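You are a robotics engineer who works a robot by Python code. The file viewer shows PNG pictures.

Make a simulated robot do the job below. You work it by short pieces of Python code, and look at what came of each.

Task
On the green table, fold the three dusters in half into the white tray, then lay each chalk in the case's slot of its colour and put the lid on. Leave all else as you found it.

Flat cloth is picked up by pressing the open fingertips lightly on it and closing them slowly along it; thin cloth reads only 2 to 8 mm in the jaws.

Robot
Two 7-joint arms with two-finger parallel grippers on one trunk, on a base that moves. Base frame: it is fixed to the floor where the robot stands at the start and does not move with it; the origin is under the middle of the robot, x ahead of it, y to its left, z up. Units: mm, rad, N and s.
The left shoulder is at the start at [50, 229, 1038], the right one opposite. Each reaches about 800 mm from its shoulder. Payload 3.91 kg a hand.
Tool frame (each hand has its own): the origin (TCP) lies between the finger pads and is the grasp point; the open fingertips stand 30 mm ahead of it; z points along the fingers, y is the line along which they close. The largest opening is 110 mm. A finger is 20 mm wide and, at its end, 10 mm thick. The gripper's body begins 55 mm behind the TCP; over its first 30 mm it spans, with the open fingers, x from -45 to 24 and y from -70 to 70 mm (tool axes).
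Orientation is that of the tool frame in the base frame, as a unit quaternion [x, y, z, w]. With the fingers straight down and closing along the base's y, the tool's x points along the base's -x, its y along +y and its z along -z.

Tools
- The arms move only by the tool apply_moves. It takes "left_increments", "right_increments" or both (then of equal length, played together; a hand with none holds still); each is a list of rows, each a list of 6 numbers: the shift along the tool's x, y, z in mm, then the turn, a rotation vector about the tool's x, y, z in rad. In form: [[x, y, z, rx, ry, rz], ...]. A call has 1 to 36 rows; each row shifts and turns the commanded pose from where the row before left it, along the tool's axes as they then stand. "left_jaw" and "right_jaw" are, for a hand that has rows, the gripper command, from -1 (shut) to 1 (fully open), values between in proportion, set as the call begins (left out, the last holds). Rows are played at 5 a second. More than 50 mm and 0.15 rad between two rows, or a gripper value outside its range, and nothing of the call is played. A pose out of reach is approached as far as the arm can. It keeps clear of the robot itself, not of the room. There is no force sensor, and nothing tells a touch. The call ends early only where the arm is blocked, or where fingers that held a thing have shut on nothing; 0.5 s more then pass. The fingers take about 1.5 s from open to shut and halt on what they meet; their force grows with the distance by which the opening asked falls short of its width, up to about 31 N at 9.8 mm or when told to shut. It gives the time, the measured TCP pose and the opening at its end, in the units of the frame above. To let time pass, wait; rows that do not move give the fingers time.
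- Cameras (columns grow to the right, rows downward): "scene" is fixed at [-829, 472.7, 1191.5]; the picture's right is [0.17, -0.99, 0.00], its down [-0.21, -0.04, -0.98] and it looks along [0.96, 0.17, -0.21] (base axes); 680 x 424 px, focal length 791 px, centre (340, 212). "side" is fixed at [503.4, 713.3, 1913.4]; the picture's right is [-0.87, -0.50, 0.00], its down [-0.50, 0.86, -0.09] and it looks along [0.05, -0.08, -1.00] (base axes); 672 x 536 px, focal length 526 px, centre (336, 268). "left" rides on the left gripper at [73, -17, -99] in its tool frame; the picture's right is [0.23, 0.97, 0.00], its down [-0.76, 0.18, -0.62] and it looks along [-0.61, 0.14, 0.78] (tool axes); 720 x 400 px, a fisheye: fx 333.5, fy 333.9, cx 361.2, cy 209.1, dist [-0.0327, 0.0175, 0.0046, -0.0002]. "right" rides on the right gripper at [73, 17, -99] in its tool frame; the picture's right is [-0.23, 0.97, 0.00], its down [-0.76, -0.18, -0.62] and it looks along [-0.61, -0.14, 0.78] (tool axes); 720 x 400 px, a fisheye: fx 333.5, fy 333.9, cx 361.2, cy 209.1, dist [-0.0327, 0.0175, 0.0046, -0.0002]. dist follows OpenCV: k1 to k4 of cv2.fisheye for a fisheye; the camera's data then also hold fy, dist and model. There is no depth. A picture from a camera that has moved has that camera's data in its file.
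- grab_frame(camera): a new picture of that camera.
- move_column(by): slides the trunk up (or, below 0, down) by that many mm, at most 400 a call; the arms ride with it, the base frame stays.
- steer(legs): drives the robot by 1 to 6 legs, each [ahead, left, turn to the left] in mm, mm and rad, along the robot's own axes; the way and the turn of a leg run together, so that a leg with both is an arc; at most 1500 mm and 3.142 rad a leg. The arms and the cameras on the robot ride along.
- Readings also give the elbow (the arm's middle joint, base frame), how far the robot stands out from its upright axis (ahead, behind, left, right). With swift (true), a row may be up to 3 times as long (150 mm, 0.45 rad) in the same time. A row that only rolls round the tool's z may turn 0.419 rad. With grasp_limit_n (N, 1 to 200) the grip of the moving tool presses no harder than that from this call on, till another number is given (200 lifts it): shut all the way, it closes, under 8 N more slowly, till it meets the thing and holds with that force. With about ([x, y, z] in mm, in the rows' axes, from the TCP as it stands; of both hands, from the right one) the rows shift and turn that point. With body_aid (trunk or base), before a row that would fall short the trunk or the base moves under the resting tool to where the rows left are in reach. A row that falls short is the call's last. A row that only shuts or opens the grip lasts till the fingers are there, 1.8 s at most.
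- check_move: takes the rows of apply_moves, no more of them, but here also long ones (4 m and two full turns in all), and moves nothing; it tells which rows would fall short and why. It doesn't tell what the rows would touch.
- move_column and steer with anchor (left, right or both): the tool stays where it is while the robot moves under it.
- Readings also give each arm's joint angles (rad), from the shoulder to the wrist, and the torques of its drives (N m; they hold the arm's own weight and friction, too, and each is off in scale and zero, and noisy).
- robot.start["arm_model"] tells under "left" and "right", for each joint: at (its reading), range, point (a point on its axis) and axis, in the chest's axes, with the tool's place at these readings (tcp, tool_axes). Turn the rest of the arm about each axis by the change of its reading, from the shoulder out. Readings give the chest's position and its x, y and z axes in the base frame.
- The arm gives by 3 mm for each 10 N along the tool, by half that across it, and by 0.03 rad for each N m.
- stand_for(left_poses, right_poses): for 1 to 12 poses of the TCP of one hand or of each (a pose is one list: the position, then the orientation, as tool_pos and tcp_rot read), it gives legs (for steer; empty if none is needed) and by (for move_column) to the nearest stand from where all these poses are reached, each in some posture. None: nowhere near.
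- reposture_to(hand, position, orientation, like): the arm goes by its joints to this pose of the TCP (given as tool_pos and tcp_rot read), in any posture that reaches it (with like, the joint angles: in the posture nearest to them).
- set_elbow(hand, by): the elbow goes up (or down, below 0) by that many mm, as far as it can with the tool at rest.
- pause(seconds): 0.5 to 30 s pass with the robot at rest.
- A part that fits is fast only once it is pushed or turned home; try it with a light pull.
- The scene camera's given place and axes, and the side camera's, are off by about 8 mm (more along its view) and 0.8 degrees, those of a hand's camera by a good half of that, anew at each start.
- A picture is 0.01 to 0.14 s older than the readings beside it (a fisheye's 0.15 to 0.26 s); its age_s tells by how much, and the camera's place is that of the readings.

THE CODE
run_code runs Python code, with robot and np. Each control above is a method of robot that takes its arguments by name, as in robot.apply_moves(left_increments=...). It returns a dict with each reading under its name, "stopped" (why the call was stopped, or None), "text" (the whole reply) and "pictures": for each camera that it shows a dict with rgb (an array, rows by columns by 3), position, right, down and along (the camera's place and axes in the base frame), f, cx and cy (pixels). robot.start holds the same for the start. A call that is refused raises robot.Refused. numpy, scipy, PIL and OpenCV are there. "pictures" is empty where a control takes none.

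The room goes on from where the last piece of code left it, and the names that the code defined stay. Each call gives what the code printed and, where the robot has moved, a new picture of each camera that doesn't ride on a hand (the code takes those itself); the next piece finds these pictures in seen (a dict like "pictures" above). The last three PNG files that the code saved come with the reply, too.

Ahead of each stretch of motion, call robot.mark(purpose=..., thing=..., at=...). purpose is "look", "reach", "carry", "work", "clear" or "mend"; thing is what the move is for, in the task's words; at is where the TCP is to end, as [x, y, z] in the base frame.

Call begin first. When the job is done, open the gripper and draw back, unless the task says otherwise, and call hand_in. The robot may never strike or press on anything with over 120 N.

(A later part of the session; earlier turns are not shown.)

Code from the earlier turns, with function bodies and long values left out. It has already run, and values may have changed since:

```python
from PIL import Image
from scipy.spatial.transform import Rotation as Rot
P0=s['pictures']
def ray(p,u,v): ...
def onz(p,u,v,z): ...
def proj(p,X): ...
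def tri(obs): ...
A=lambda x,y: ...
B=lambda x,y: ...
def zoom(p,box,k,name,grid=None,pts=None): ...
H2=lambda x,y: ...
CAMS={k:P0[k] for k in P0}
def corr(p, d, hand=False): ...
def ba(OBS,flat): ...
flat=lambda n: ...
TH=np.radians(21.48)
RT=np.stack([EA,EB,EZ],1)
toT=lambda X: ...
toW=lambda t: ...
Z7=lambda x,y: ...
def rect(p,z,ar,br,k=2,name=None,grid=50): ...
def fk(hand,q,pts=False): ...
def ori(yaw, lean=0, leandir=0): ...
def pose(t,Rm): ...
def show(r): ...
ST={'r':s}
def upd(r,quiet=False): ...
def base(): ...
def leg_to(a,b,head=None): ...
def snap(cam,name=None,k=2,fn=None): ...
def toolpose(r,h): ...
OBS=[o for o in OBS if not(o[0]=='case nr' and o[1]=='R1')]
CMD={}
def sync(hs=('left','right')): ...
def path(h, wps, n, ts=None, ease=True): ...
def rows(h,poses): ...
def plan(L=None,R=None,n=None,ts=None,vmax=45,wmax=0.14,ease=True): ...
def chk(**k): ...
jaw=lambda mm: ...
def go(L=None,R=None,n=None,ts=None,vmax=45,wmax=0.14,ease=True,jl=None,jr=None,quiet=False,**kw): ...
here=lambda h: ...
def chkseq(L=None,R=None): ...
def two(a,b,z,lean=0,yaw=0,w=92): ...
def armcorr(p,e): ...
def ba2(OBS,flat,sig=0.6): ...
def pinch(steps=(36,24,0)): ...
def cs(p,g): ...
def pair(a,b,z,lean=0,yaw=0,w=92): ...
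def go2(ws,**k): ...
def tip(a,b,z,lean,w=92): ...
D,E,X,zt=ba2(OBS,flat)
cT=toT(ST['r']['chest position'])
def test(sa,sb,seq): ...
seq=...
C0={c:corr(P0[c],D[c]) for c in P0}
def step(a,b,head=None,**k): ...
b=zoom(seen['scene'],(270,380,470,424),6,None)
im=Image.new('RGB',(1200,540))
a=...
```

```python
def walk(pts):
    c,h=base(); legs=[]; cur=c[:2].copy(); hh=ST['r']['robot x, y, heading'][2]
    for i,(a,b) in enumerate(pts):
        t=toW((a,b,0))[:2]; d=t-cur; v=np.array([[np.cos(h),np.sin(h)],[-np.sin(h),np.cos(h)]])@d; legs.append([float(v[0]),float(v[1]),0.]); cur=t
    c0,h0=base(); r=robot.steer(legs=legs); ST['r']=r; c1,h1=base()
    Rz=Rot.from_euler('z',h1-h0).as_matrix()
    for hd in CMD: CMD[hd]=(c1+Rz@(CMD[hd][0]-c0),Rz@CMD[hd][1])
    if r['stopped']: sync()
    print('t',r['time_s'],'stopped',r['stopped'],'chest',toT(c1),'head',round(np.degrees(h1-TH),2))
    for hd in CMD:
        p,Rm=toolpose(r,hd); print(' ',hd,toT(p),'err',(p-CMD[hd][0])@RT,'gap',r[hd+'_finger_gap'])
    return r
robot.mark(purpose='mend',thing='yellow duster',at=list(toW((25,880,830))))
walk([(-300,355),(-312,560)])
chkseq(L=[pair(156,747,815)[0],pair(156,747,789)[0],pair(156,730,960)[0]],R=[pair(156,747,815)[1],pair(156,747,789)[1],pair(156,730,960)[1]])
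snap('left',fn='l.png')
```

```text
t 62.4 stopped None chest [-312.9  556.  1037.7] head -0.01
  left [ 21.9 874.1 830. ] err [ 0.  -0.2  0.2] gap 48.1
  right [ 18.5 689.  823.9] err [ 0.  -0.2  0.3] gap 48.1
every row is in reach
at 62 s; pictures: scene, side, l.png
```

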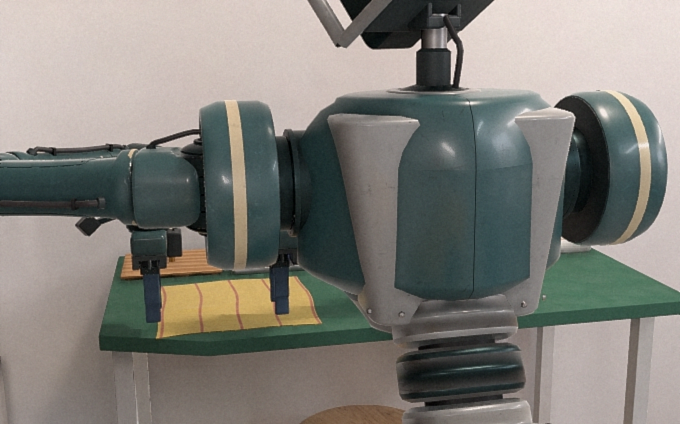

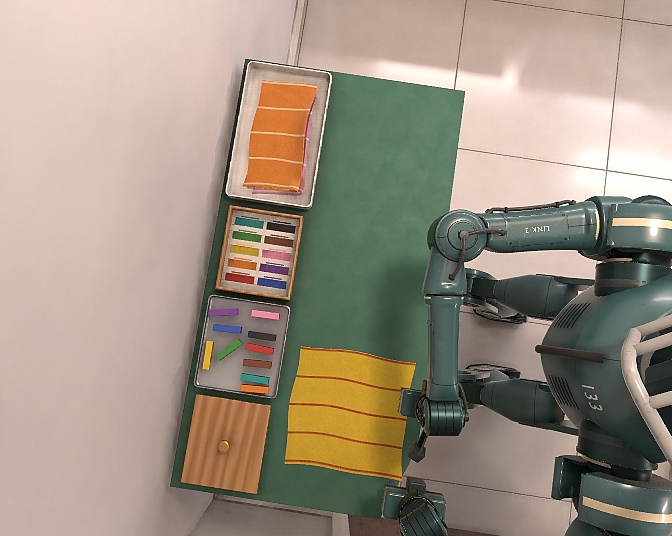

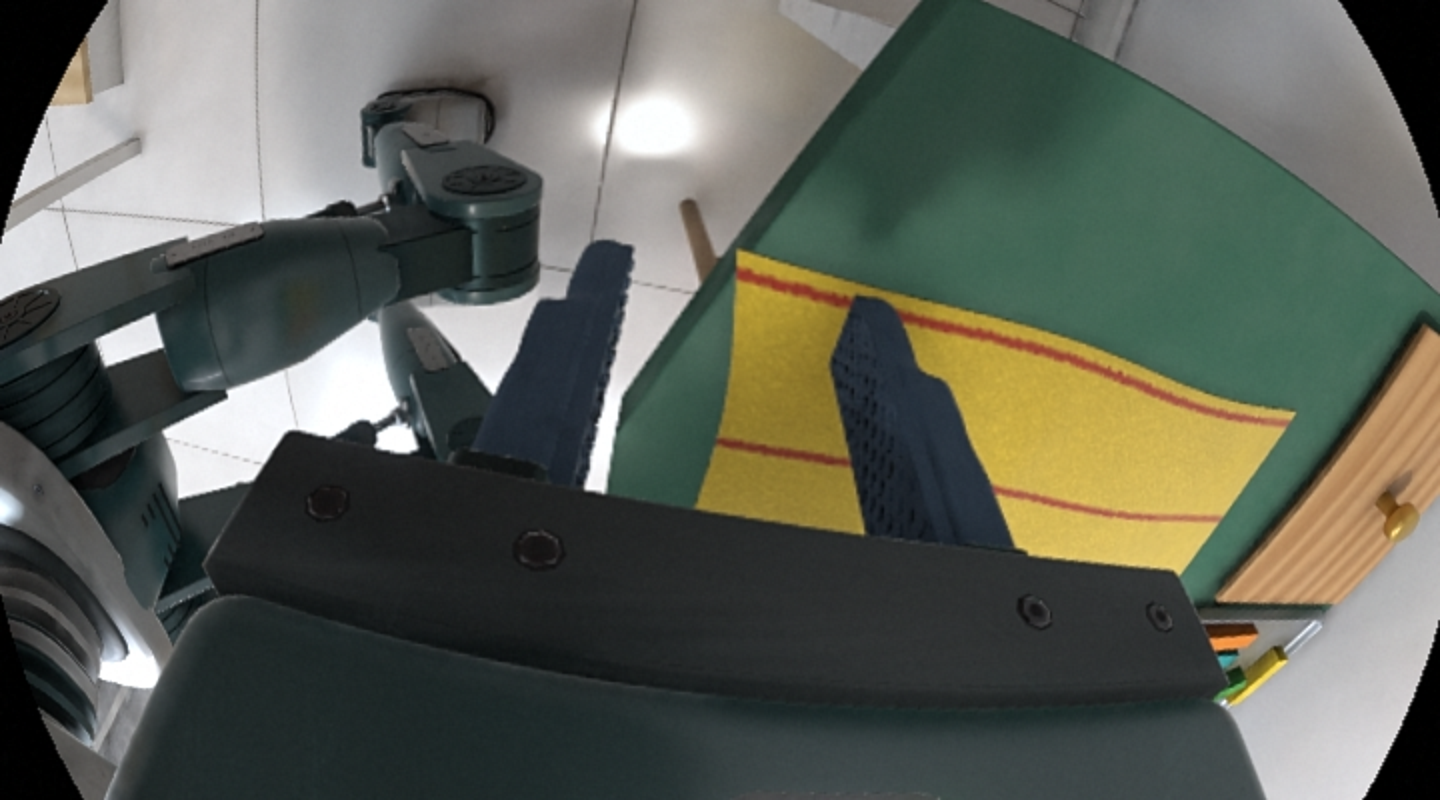

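```python
robot.mark(purpose='reach',thing='yellow duster',at=list(toW((156,838,792))))
go2([pair(155.5,744,812,0,0.3)],vmax=40)
snap('left','L5',fn='l.png'); snap('right','R5',fn='r.png')
```

```text
t 64.1 rows 6 stopped: None
  left [156.4 838.7 816.1] err [-0.1  0.7  0.1] [ 0.1 -0.1 -0. ] gap 48.1 elb [ -73. 1031. 1034.] 
    q [1.559, 0.976, -1.655, 1.74, 1.546, -1.48, -0.799] tq [10.28, 0.08, 6.22, 0.85, -0.01, 0.08, 0.12]
  right [154.3 652.5 811.2] err [-0.2  0.5  0.2] [-0.   0.  -0.3] gap 48.1 elb [  44.  374. 1030.] 
    q [1.553, -0.087, -1.672, 1.171, -1.548, 1.473, -0.312] tq [12.94, -0.61, 6.46, 0.97, -0.15, -0.08, 0.39]
at 64 s; pictures: scene, side, l.png, r.png
```

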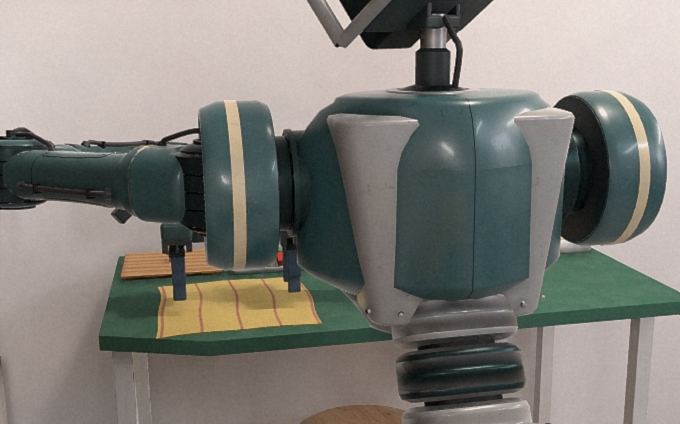

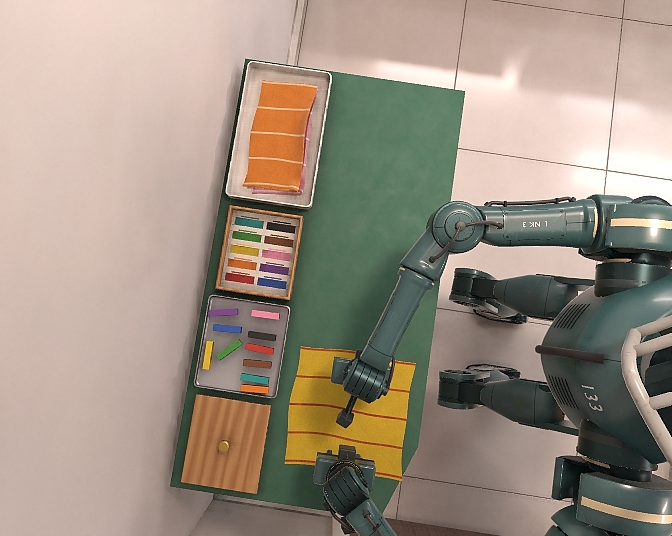

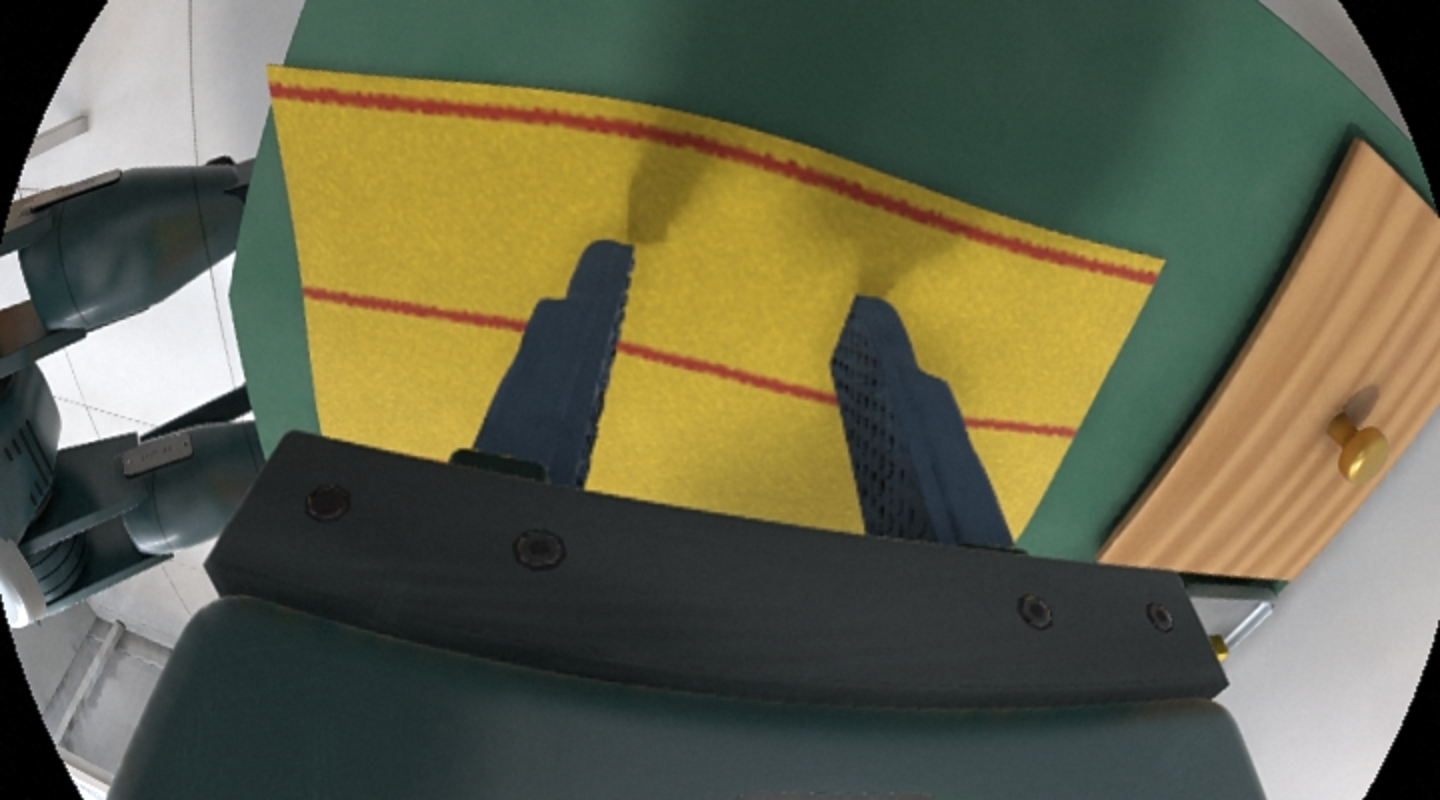

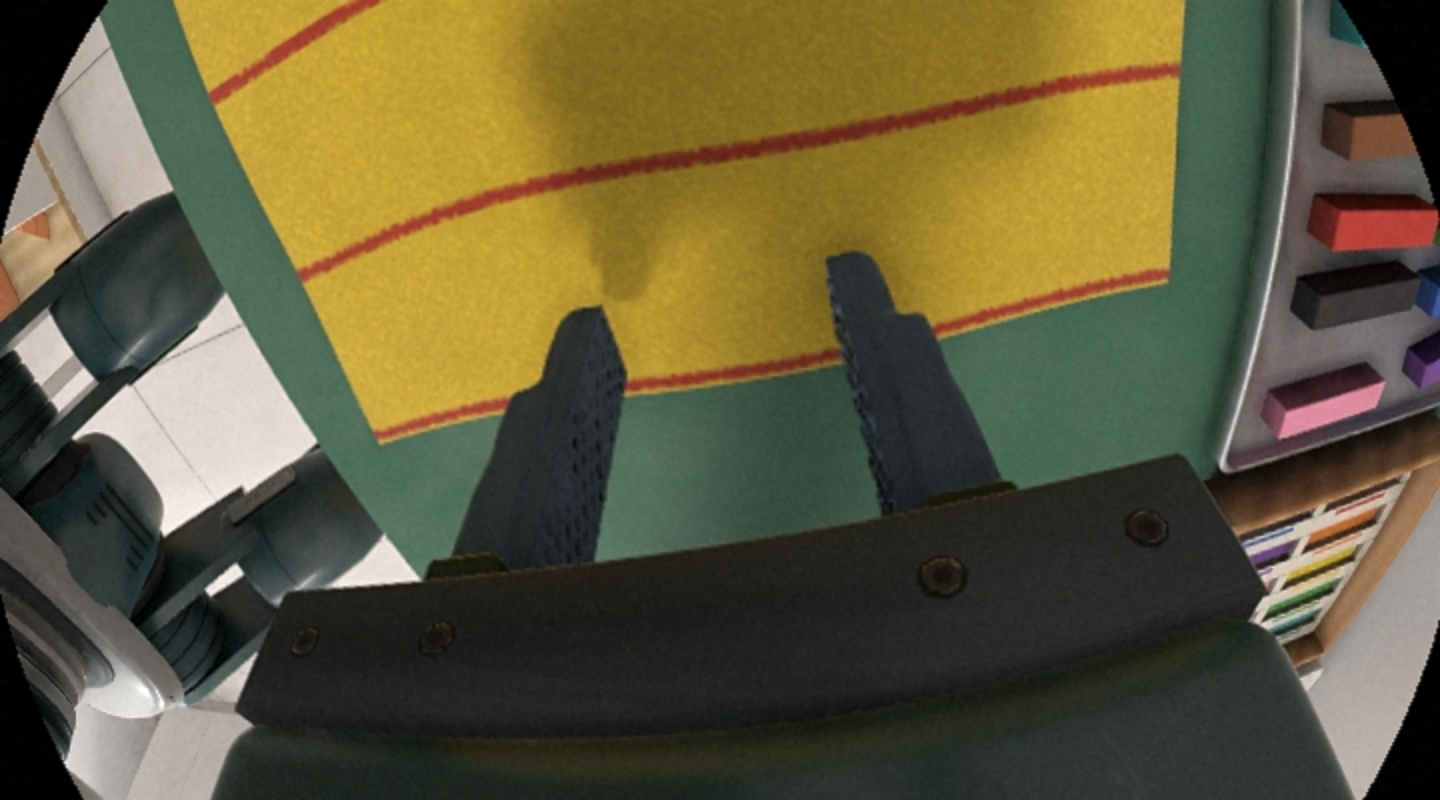

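```python
for k,a in {'ye nl':(266,65),'ye fl':(1166,261),'tab ch':(230,290),'lid nl':(1361,138),'lid nr':(1100,562),'lid fr':(1292,580)}.items(): OBS.append((k,'L5',*H2(*a)))
for k,a in {'ye nr':(380,445),'ye fr':(1169,282)}.items(): OBS.append((k,'R5',*H2(*a)))
for k,a in {'ye nr':(310,289),'ye fr':(1048,423),'lid nr':(1315,141)}.items(): OBS.append((k,'L4',*H2(*a)))
D,E,X,zt=ba2(OBS,flat)
eL,eR=E['L5'][:3]@RT,E['R5'][:3]@RT
Rm=ori(-89.7)
go(L=[((155.5-eL[0],838,791.5),Rm)],R=[((156.3-eR[0],652,786.5),Rm)],n=5)
```

```text
table z 760.0 finger [ 9.4  0.9 29.6] rms 0.41 finger rms 0.54
left [-3.7  3.6  1.4] [0.03, 0.2, 0.04]
right [0.  1.4 0.9] [0.01, 0.18, 0.31]
scene [ 2.8 -1.7 -1.5] [-0.55, -0.31, 0.56]
side [ 6.9 -2.2  2.2] [0.13, 0.34, -0.21]
L1 arm err [-1.7  1.1 -1. ] [0.18, 0.09, -0.07]
L2 arm err [-1.9 -4.  -3.5] [-0.07, 0.08, 0.26]
L3 arm err [ 0.3 -1.9 -0.4] [-0.07, -0.13, -0.0]
L4 arm err [ 1.   3.2 -2.2] [0.14, -0.09, -0.05]
L5 arm err [ 0.4 -2.2 -2.8] [0.04, 0.42, -0.05]
R1 arm err [-0.7  0.1  1.2] [0.18, 0.03, -0.01]
R2 arm err [3.6 0.1 1.5] [-0.06, -0.05, 0.03]
R3 arm err [0.8 0.2 2.6] [-0.01, -0.13, -0.12]
R5 arm err [-1.5 -0.5  1.3] [-0.04, -0.03, -0.36]
left arm err [-1.   1.9  0.2] [0.27, 0.04, -0.09]
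right arm err [1.8 1.6 1.3] [0.01, -0.06, 0.0]
t 65.4 rows 5 stopped: None
  left [155.4 838.5 794.4] err [0.4 0.5 2.9] [-0.  -0.2 -0. ] gap 48.1 elb [ -72. 1030. 1025.] 
    q [1.513, 0.972, -1.665, 1.733, 1.513, -1.435, -0.798] tq [8.14, -1.01, 4.23, 0.61, 0.15, 0.26, 0.1]
  right [157.4 652.7 788.6] err [-0.4  0.7  2.1] [ 0.1 -0.1 -0.2] gap 47.8 elb [  43.  378. 1018.] 
    q [1.513, -0.099, -1.696, 1.138, -1.573, 1.438, -0.332] tq [11.73, -0.52, 5.35, 1.34, -0.07, -0.17, 0.38]
at 65 s; pictures: scene, side
```

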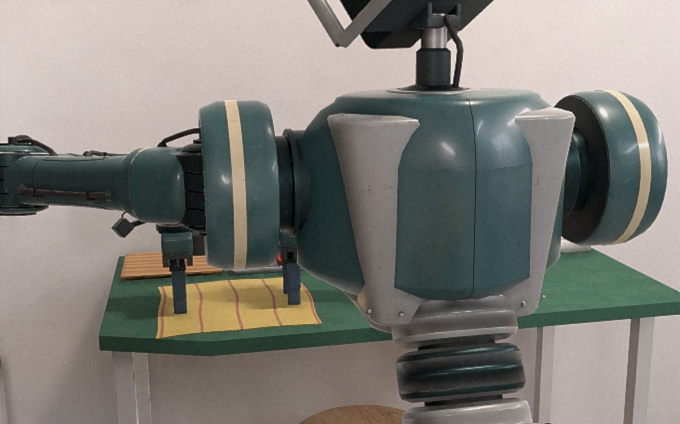

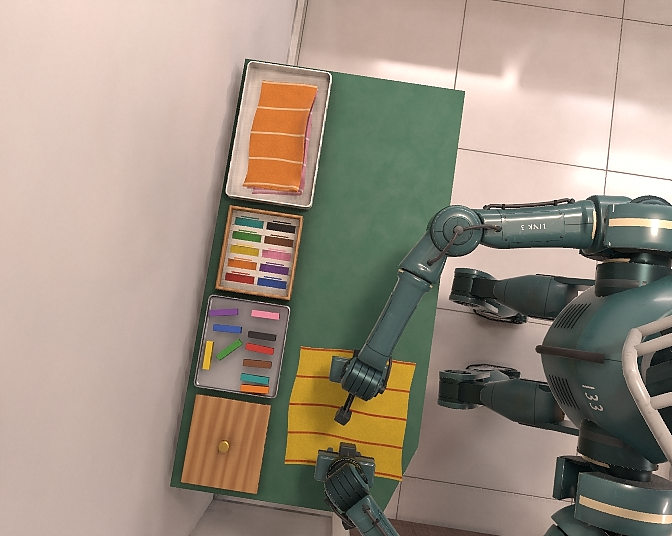

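```python
robot.mark(purpose='work',thing='yellow duster',at=list(toW((155,838,792))))
pinch()
r=ST['r']
snap('left',fn='l0.png')
if min(r['left_finger_gap'],r['right_finger_gap'])>1.5 and not r['stopped']:
    robot.mark(purpose='carry',thing='yellow duster',at=list(toW((461,263,957))))
    go2([pair(156,744,860,0,0.3),pair(160,710,955,2),tip(195,480,945,12)],vmax=32)
    snap('left',fn='l.png'); snap('right',fn='r.png')
```

```text
t 68.2 rows 1 stopped: None
  left [155.1 837.8 794.1] err [ 0.1 -0.2  2.6] [ 0.   0.2 -0.2] gap 2.1 elb [ -71. 1030. 1025.] 
    q [1.511, 0.97, -1.663, 1.731, 1.517, -1.438, -0.803] tq [8.48, 0.26, 4.2, 0.32, -0.17, 0.09, 0.14]
  right [156.8 652.5 788.5] err [-1.   0.5  2. ] [ 0.2  0.1 -0. ] gap 2.1 elb [  43.  377. 1017.] 
    q [1.513, -0.098, -1.695, 1.14, -1.569, 1.436, -0.335] tq [12.44, -0.21, 5.29, 0.12, -0.38, -0.1, 0.33]
t 72.4 rows 19 stopped: None
  left [189.9 573.6 978.1] err [-0.3 -0.4 -0.2] [-0.  -0.1  0.2] gap 2.1 elb [  31.  846. 1119.] 
    q [1.836, 0.26, -1.527, 1.459, 1.618, -1.634, -0.365] tq [12.75, 0.6, 5.78, -0.7, -0.22, 0.11, 0.15]
  right [187.2 387.9 973.6] err [-0.  -0.1  0.3] [0.1 0.3 0.2] gap 2.1 elb [ -19.  145. 1098.] 
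    q [1.808, 0.691, -1.503, 1.698, -1.534, 1.653, -0.562] tq [11.93, -0.86, 7.78, 0.03, -0.25, -0.04, 0.34]
at 73 s; pictures: scene, side, l0.png, l.png, r.png
```

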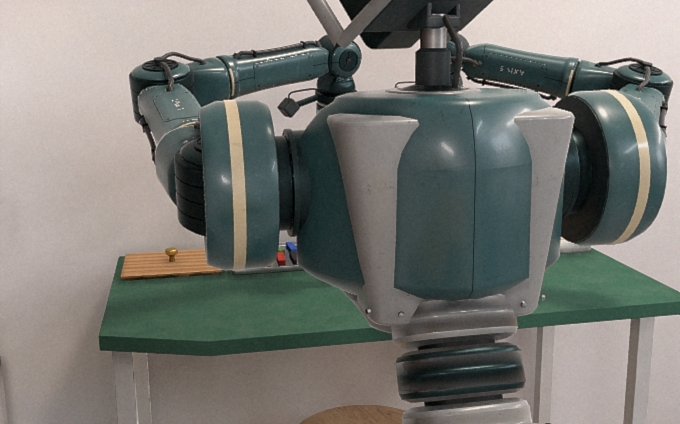

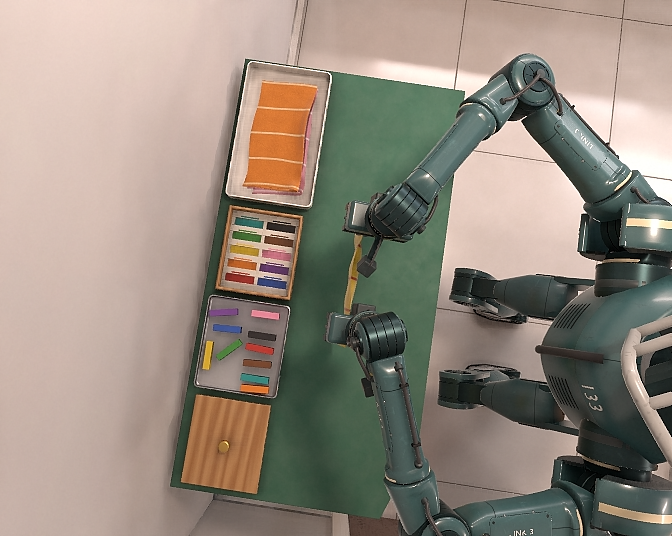

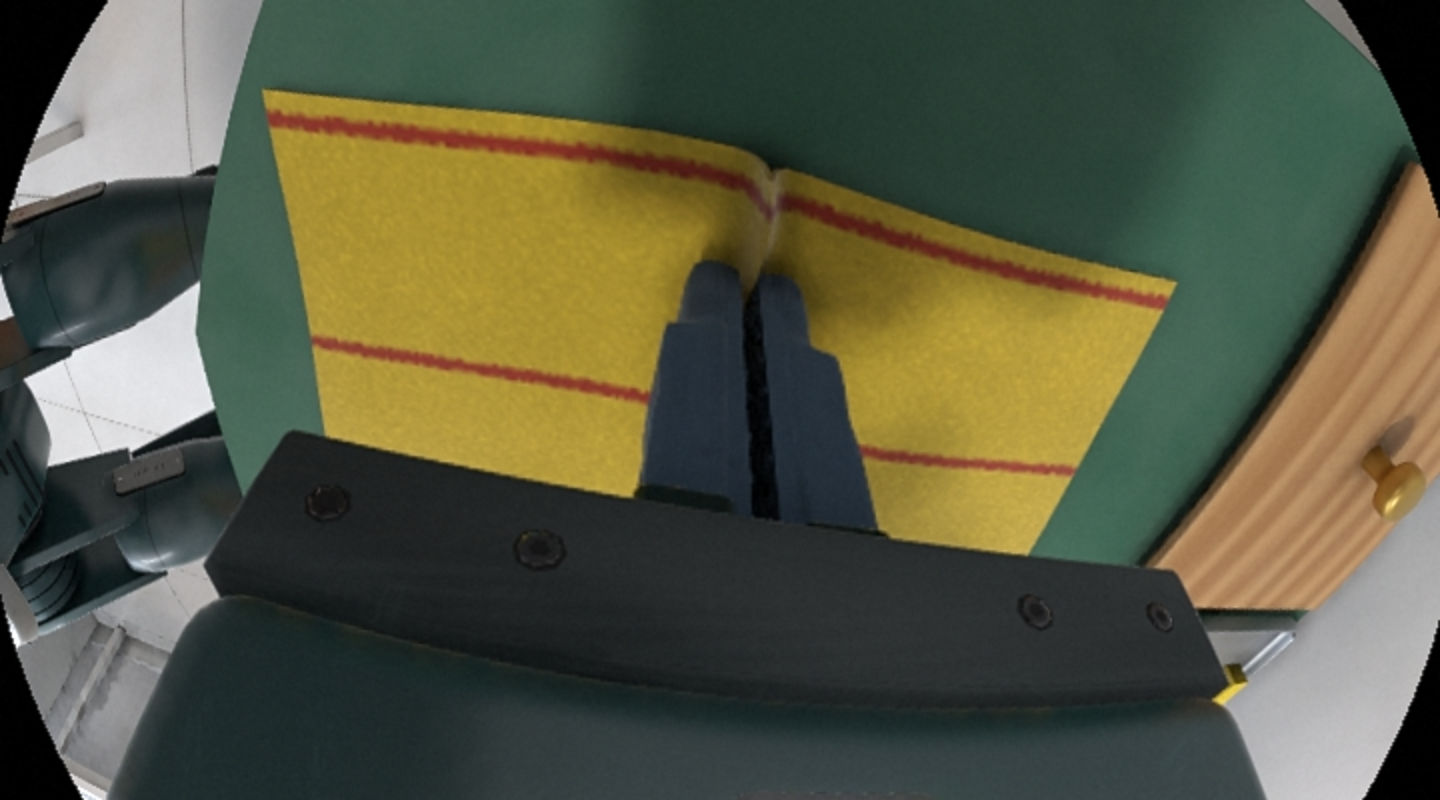

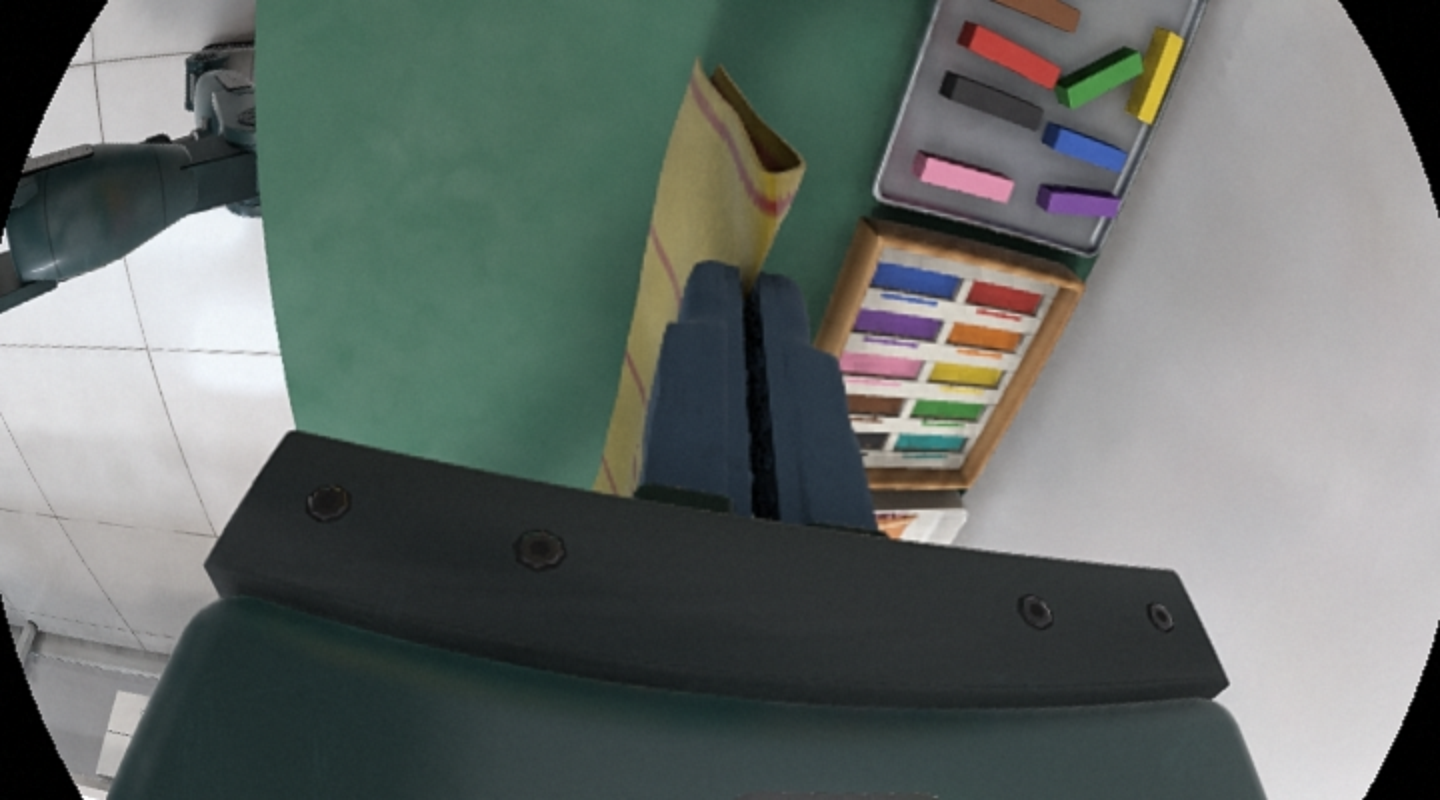

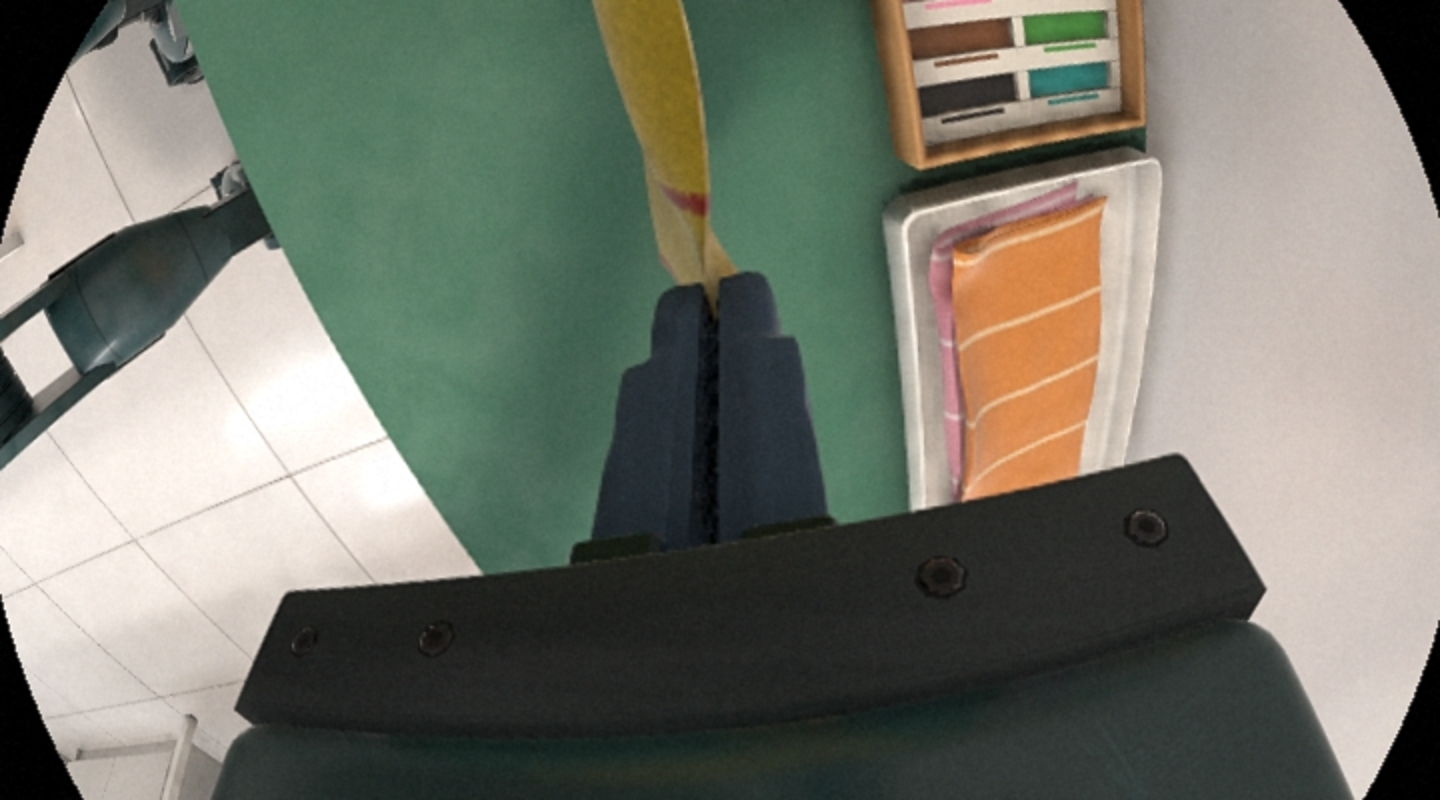

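```python
snap('left','L6'); snap('right','R6')
r=walk([(-298,345),(-181,282)])
if not r['stopped']:
    chkseq(L=[tip(470,170,925,20)[0],tip(349,170,784,20)[0]],R=[tip(470,170,925,20)[1],tip(349,170,784,20)[1]])
    go2([tip(470,170,926,21)],vmax=30)
    snap('left',fn='l.png'); snap('right',fn='r.png')
```

```text
t 76.6 stopped None chest [-183.4  279.9 1037.7] head -0.18
  left [319.9 296.2 977.7] err [ 0.   0.2 -0.5] gap 2.1
  right [316.6 110.3 973. ] err [ 0.3  0.3 -0.2] gap 2.1
every row is in reach
t 79.5 rows 7 stopped: None
  left [460.2 264.4 958. ] err [-0.6  0.4 -0. ] [-0.2  0.1  0.5] gap 2.1 elb [ 170.  462. 1093.] 
    q [1.751, -0.082, -1.559, 0.702, 1.429, -1.447, -0.77] tq [15.16, 1.27, 3.29, -0.21, -0.35, 0.08, 0.11]
  right [458.2  78.9 952.7] err [ 0.5  0.9 -0.3] [ 0.  -0.2  0.1] gap 2.1 elb [ 142.  -86. 1081.] 
    q [1.724, 0.515, -1.531, 1.162, -1.716, 1.433, -0.922] tq [15.17, -0.27, 7.08, 0.28, -0.32, -0.21, 0.34]
at 81 s; pictures: scene, side, l.png, r.png
```

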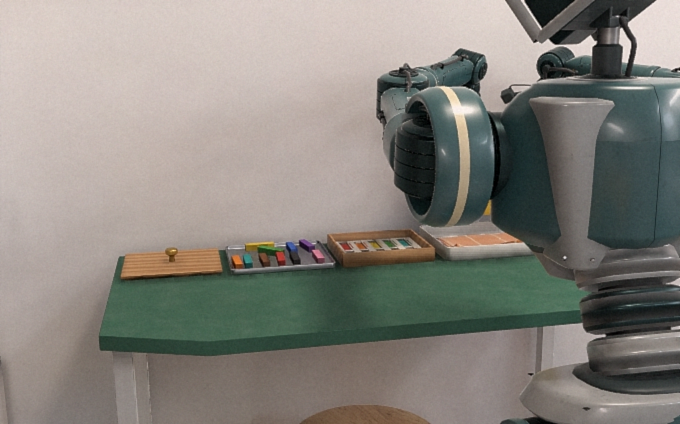

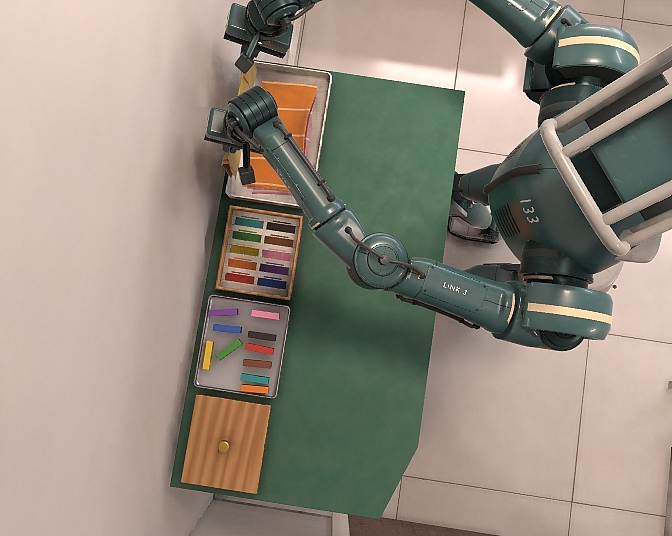

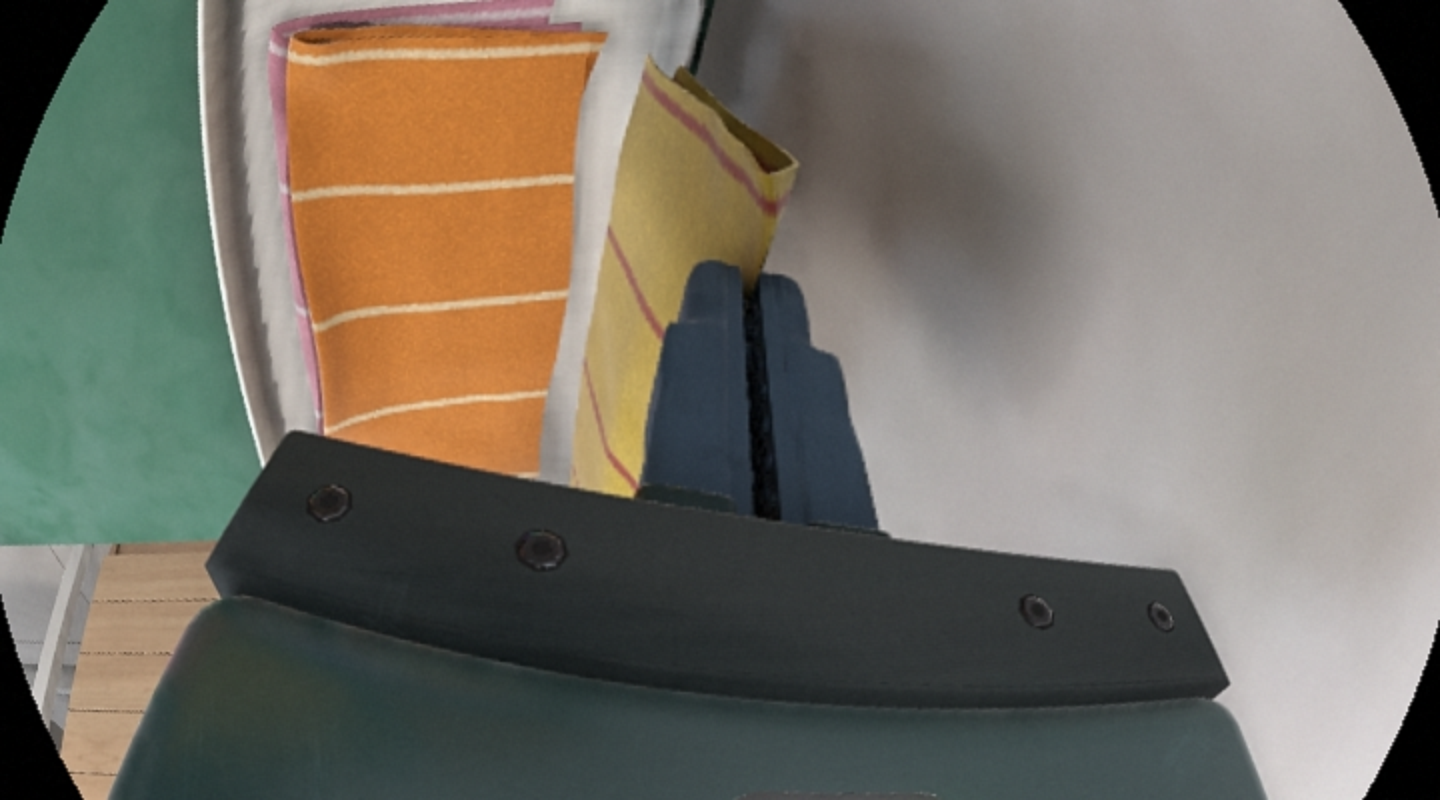

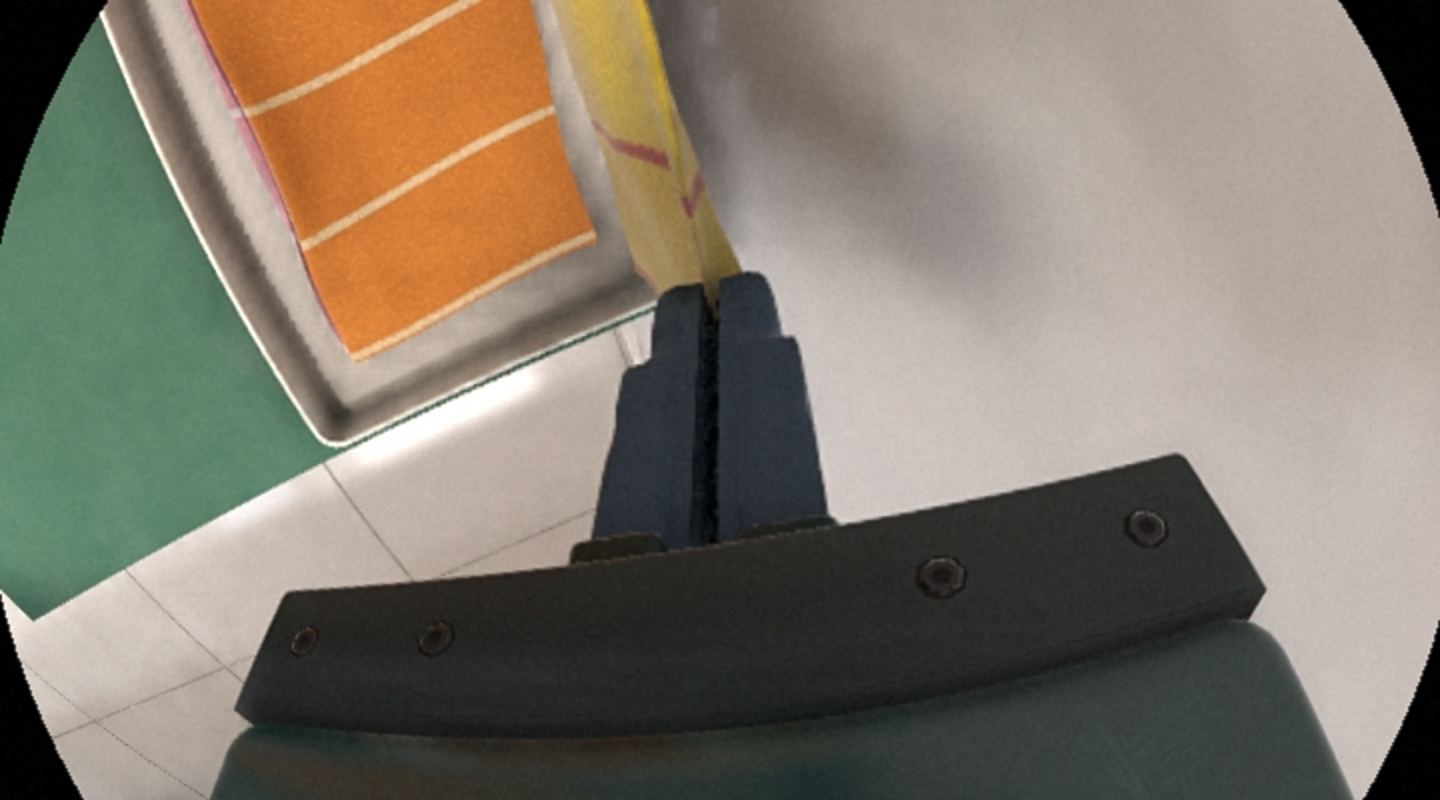

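```python
go2([tip(466,170,889,21),tip(410,170,831,21),tip(346,170,783,22)],vmax=16)
snap('left',fn='l.png'); snap('right',fn='r.png')
```

```text
t 84.3 rows 16 stopped: None
  left [335.7 264.6 814. ] err [-0.5  0.6 -0.8] [ 0.   0.1 -0.1] gap 2.1 elb [ 176.  547. 1042.] 
    q [1.595, 0.192, -1.751, 1.525, 1.222, -1.323, -0.155] tq [12.73, -0.08, 5.91, 0.0, -0.21, -0.07, 0.07]
  right [333.6  78.7 809.7] err [ 0.3  0.7 -0.1] [-0.   0.1  0.1] gap 2.1 elb [  89. -165. 1025.] 
    q [1.522, 0.827, -1.674, 1.845, -1.981, 1.255, -0.476] tq [11.9, 0.07, 8.2, 1.14, -0.29, -0.05, 0.33]
at 84 s; pictures: scene, side, l.png, r.png
```

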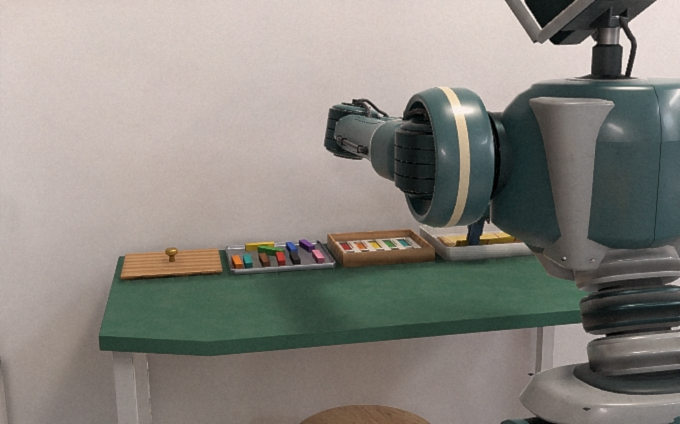

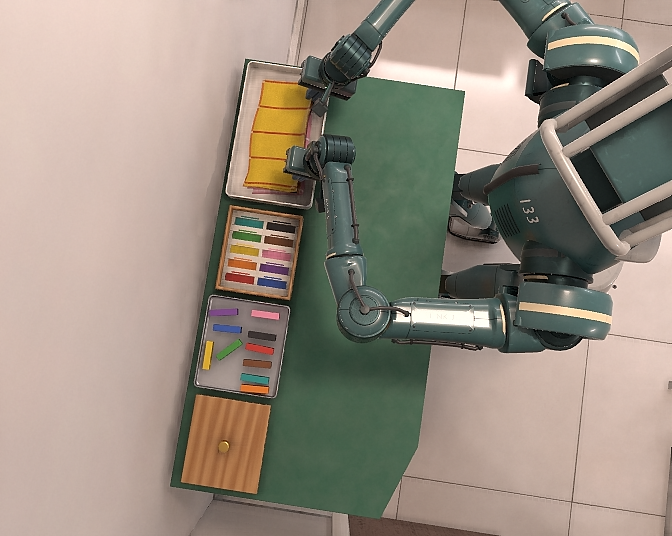

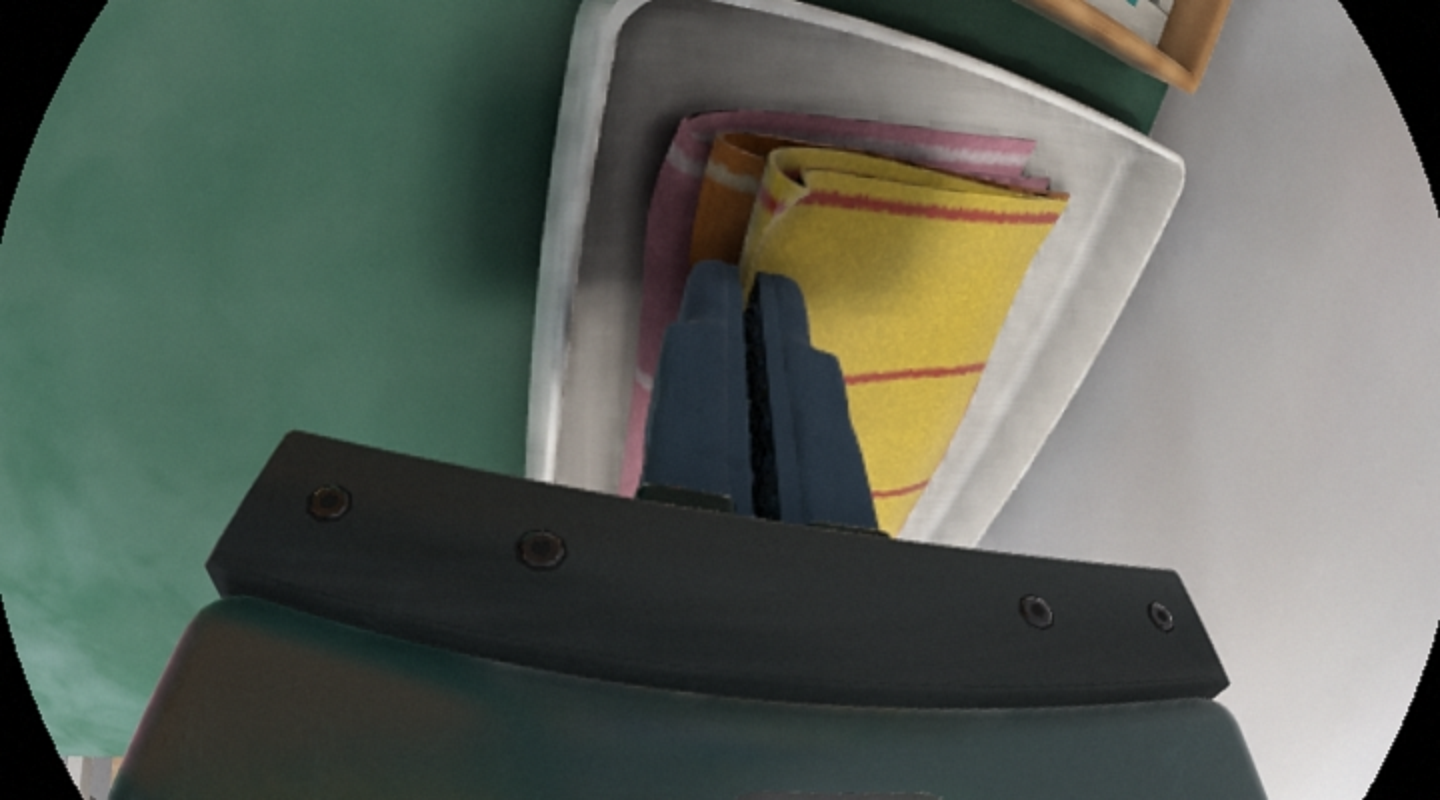

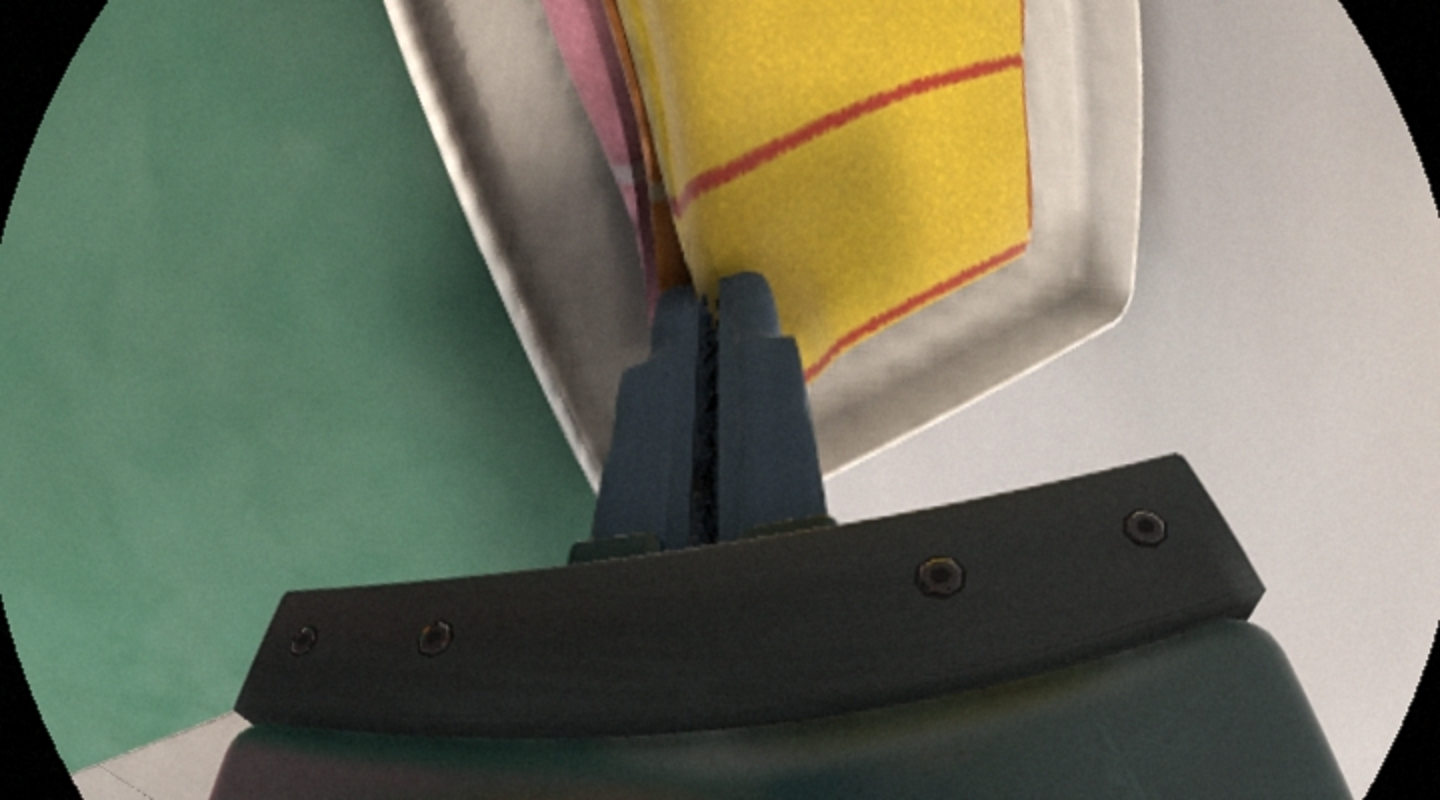

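```python
zoom(CAMS['L4'],(530,70,720,320),6,'a.png',grid=20)
zoom(CAMS['L6'],(400,0,620,260),6,'b.png',grid=20)
zoom(CAMS['R4'],(590,0,720,270),6,'c.png',grid=20);
```

```text
at 84 s; pictures: a.png, b.png, c.png
```

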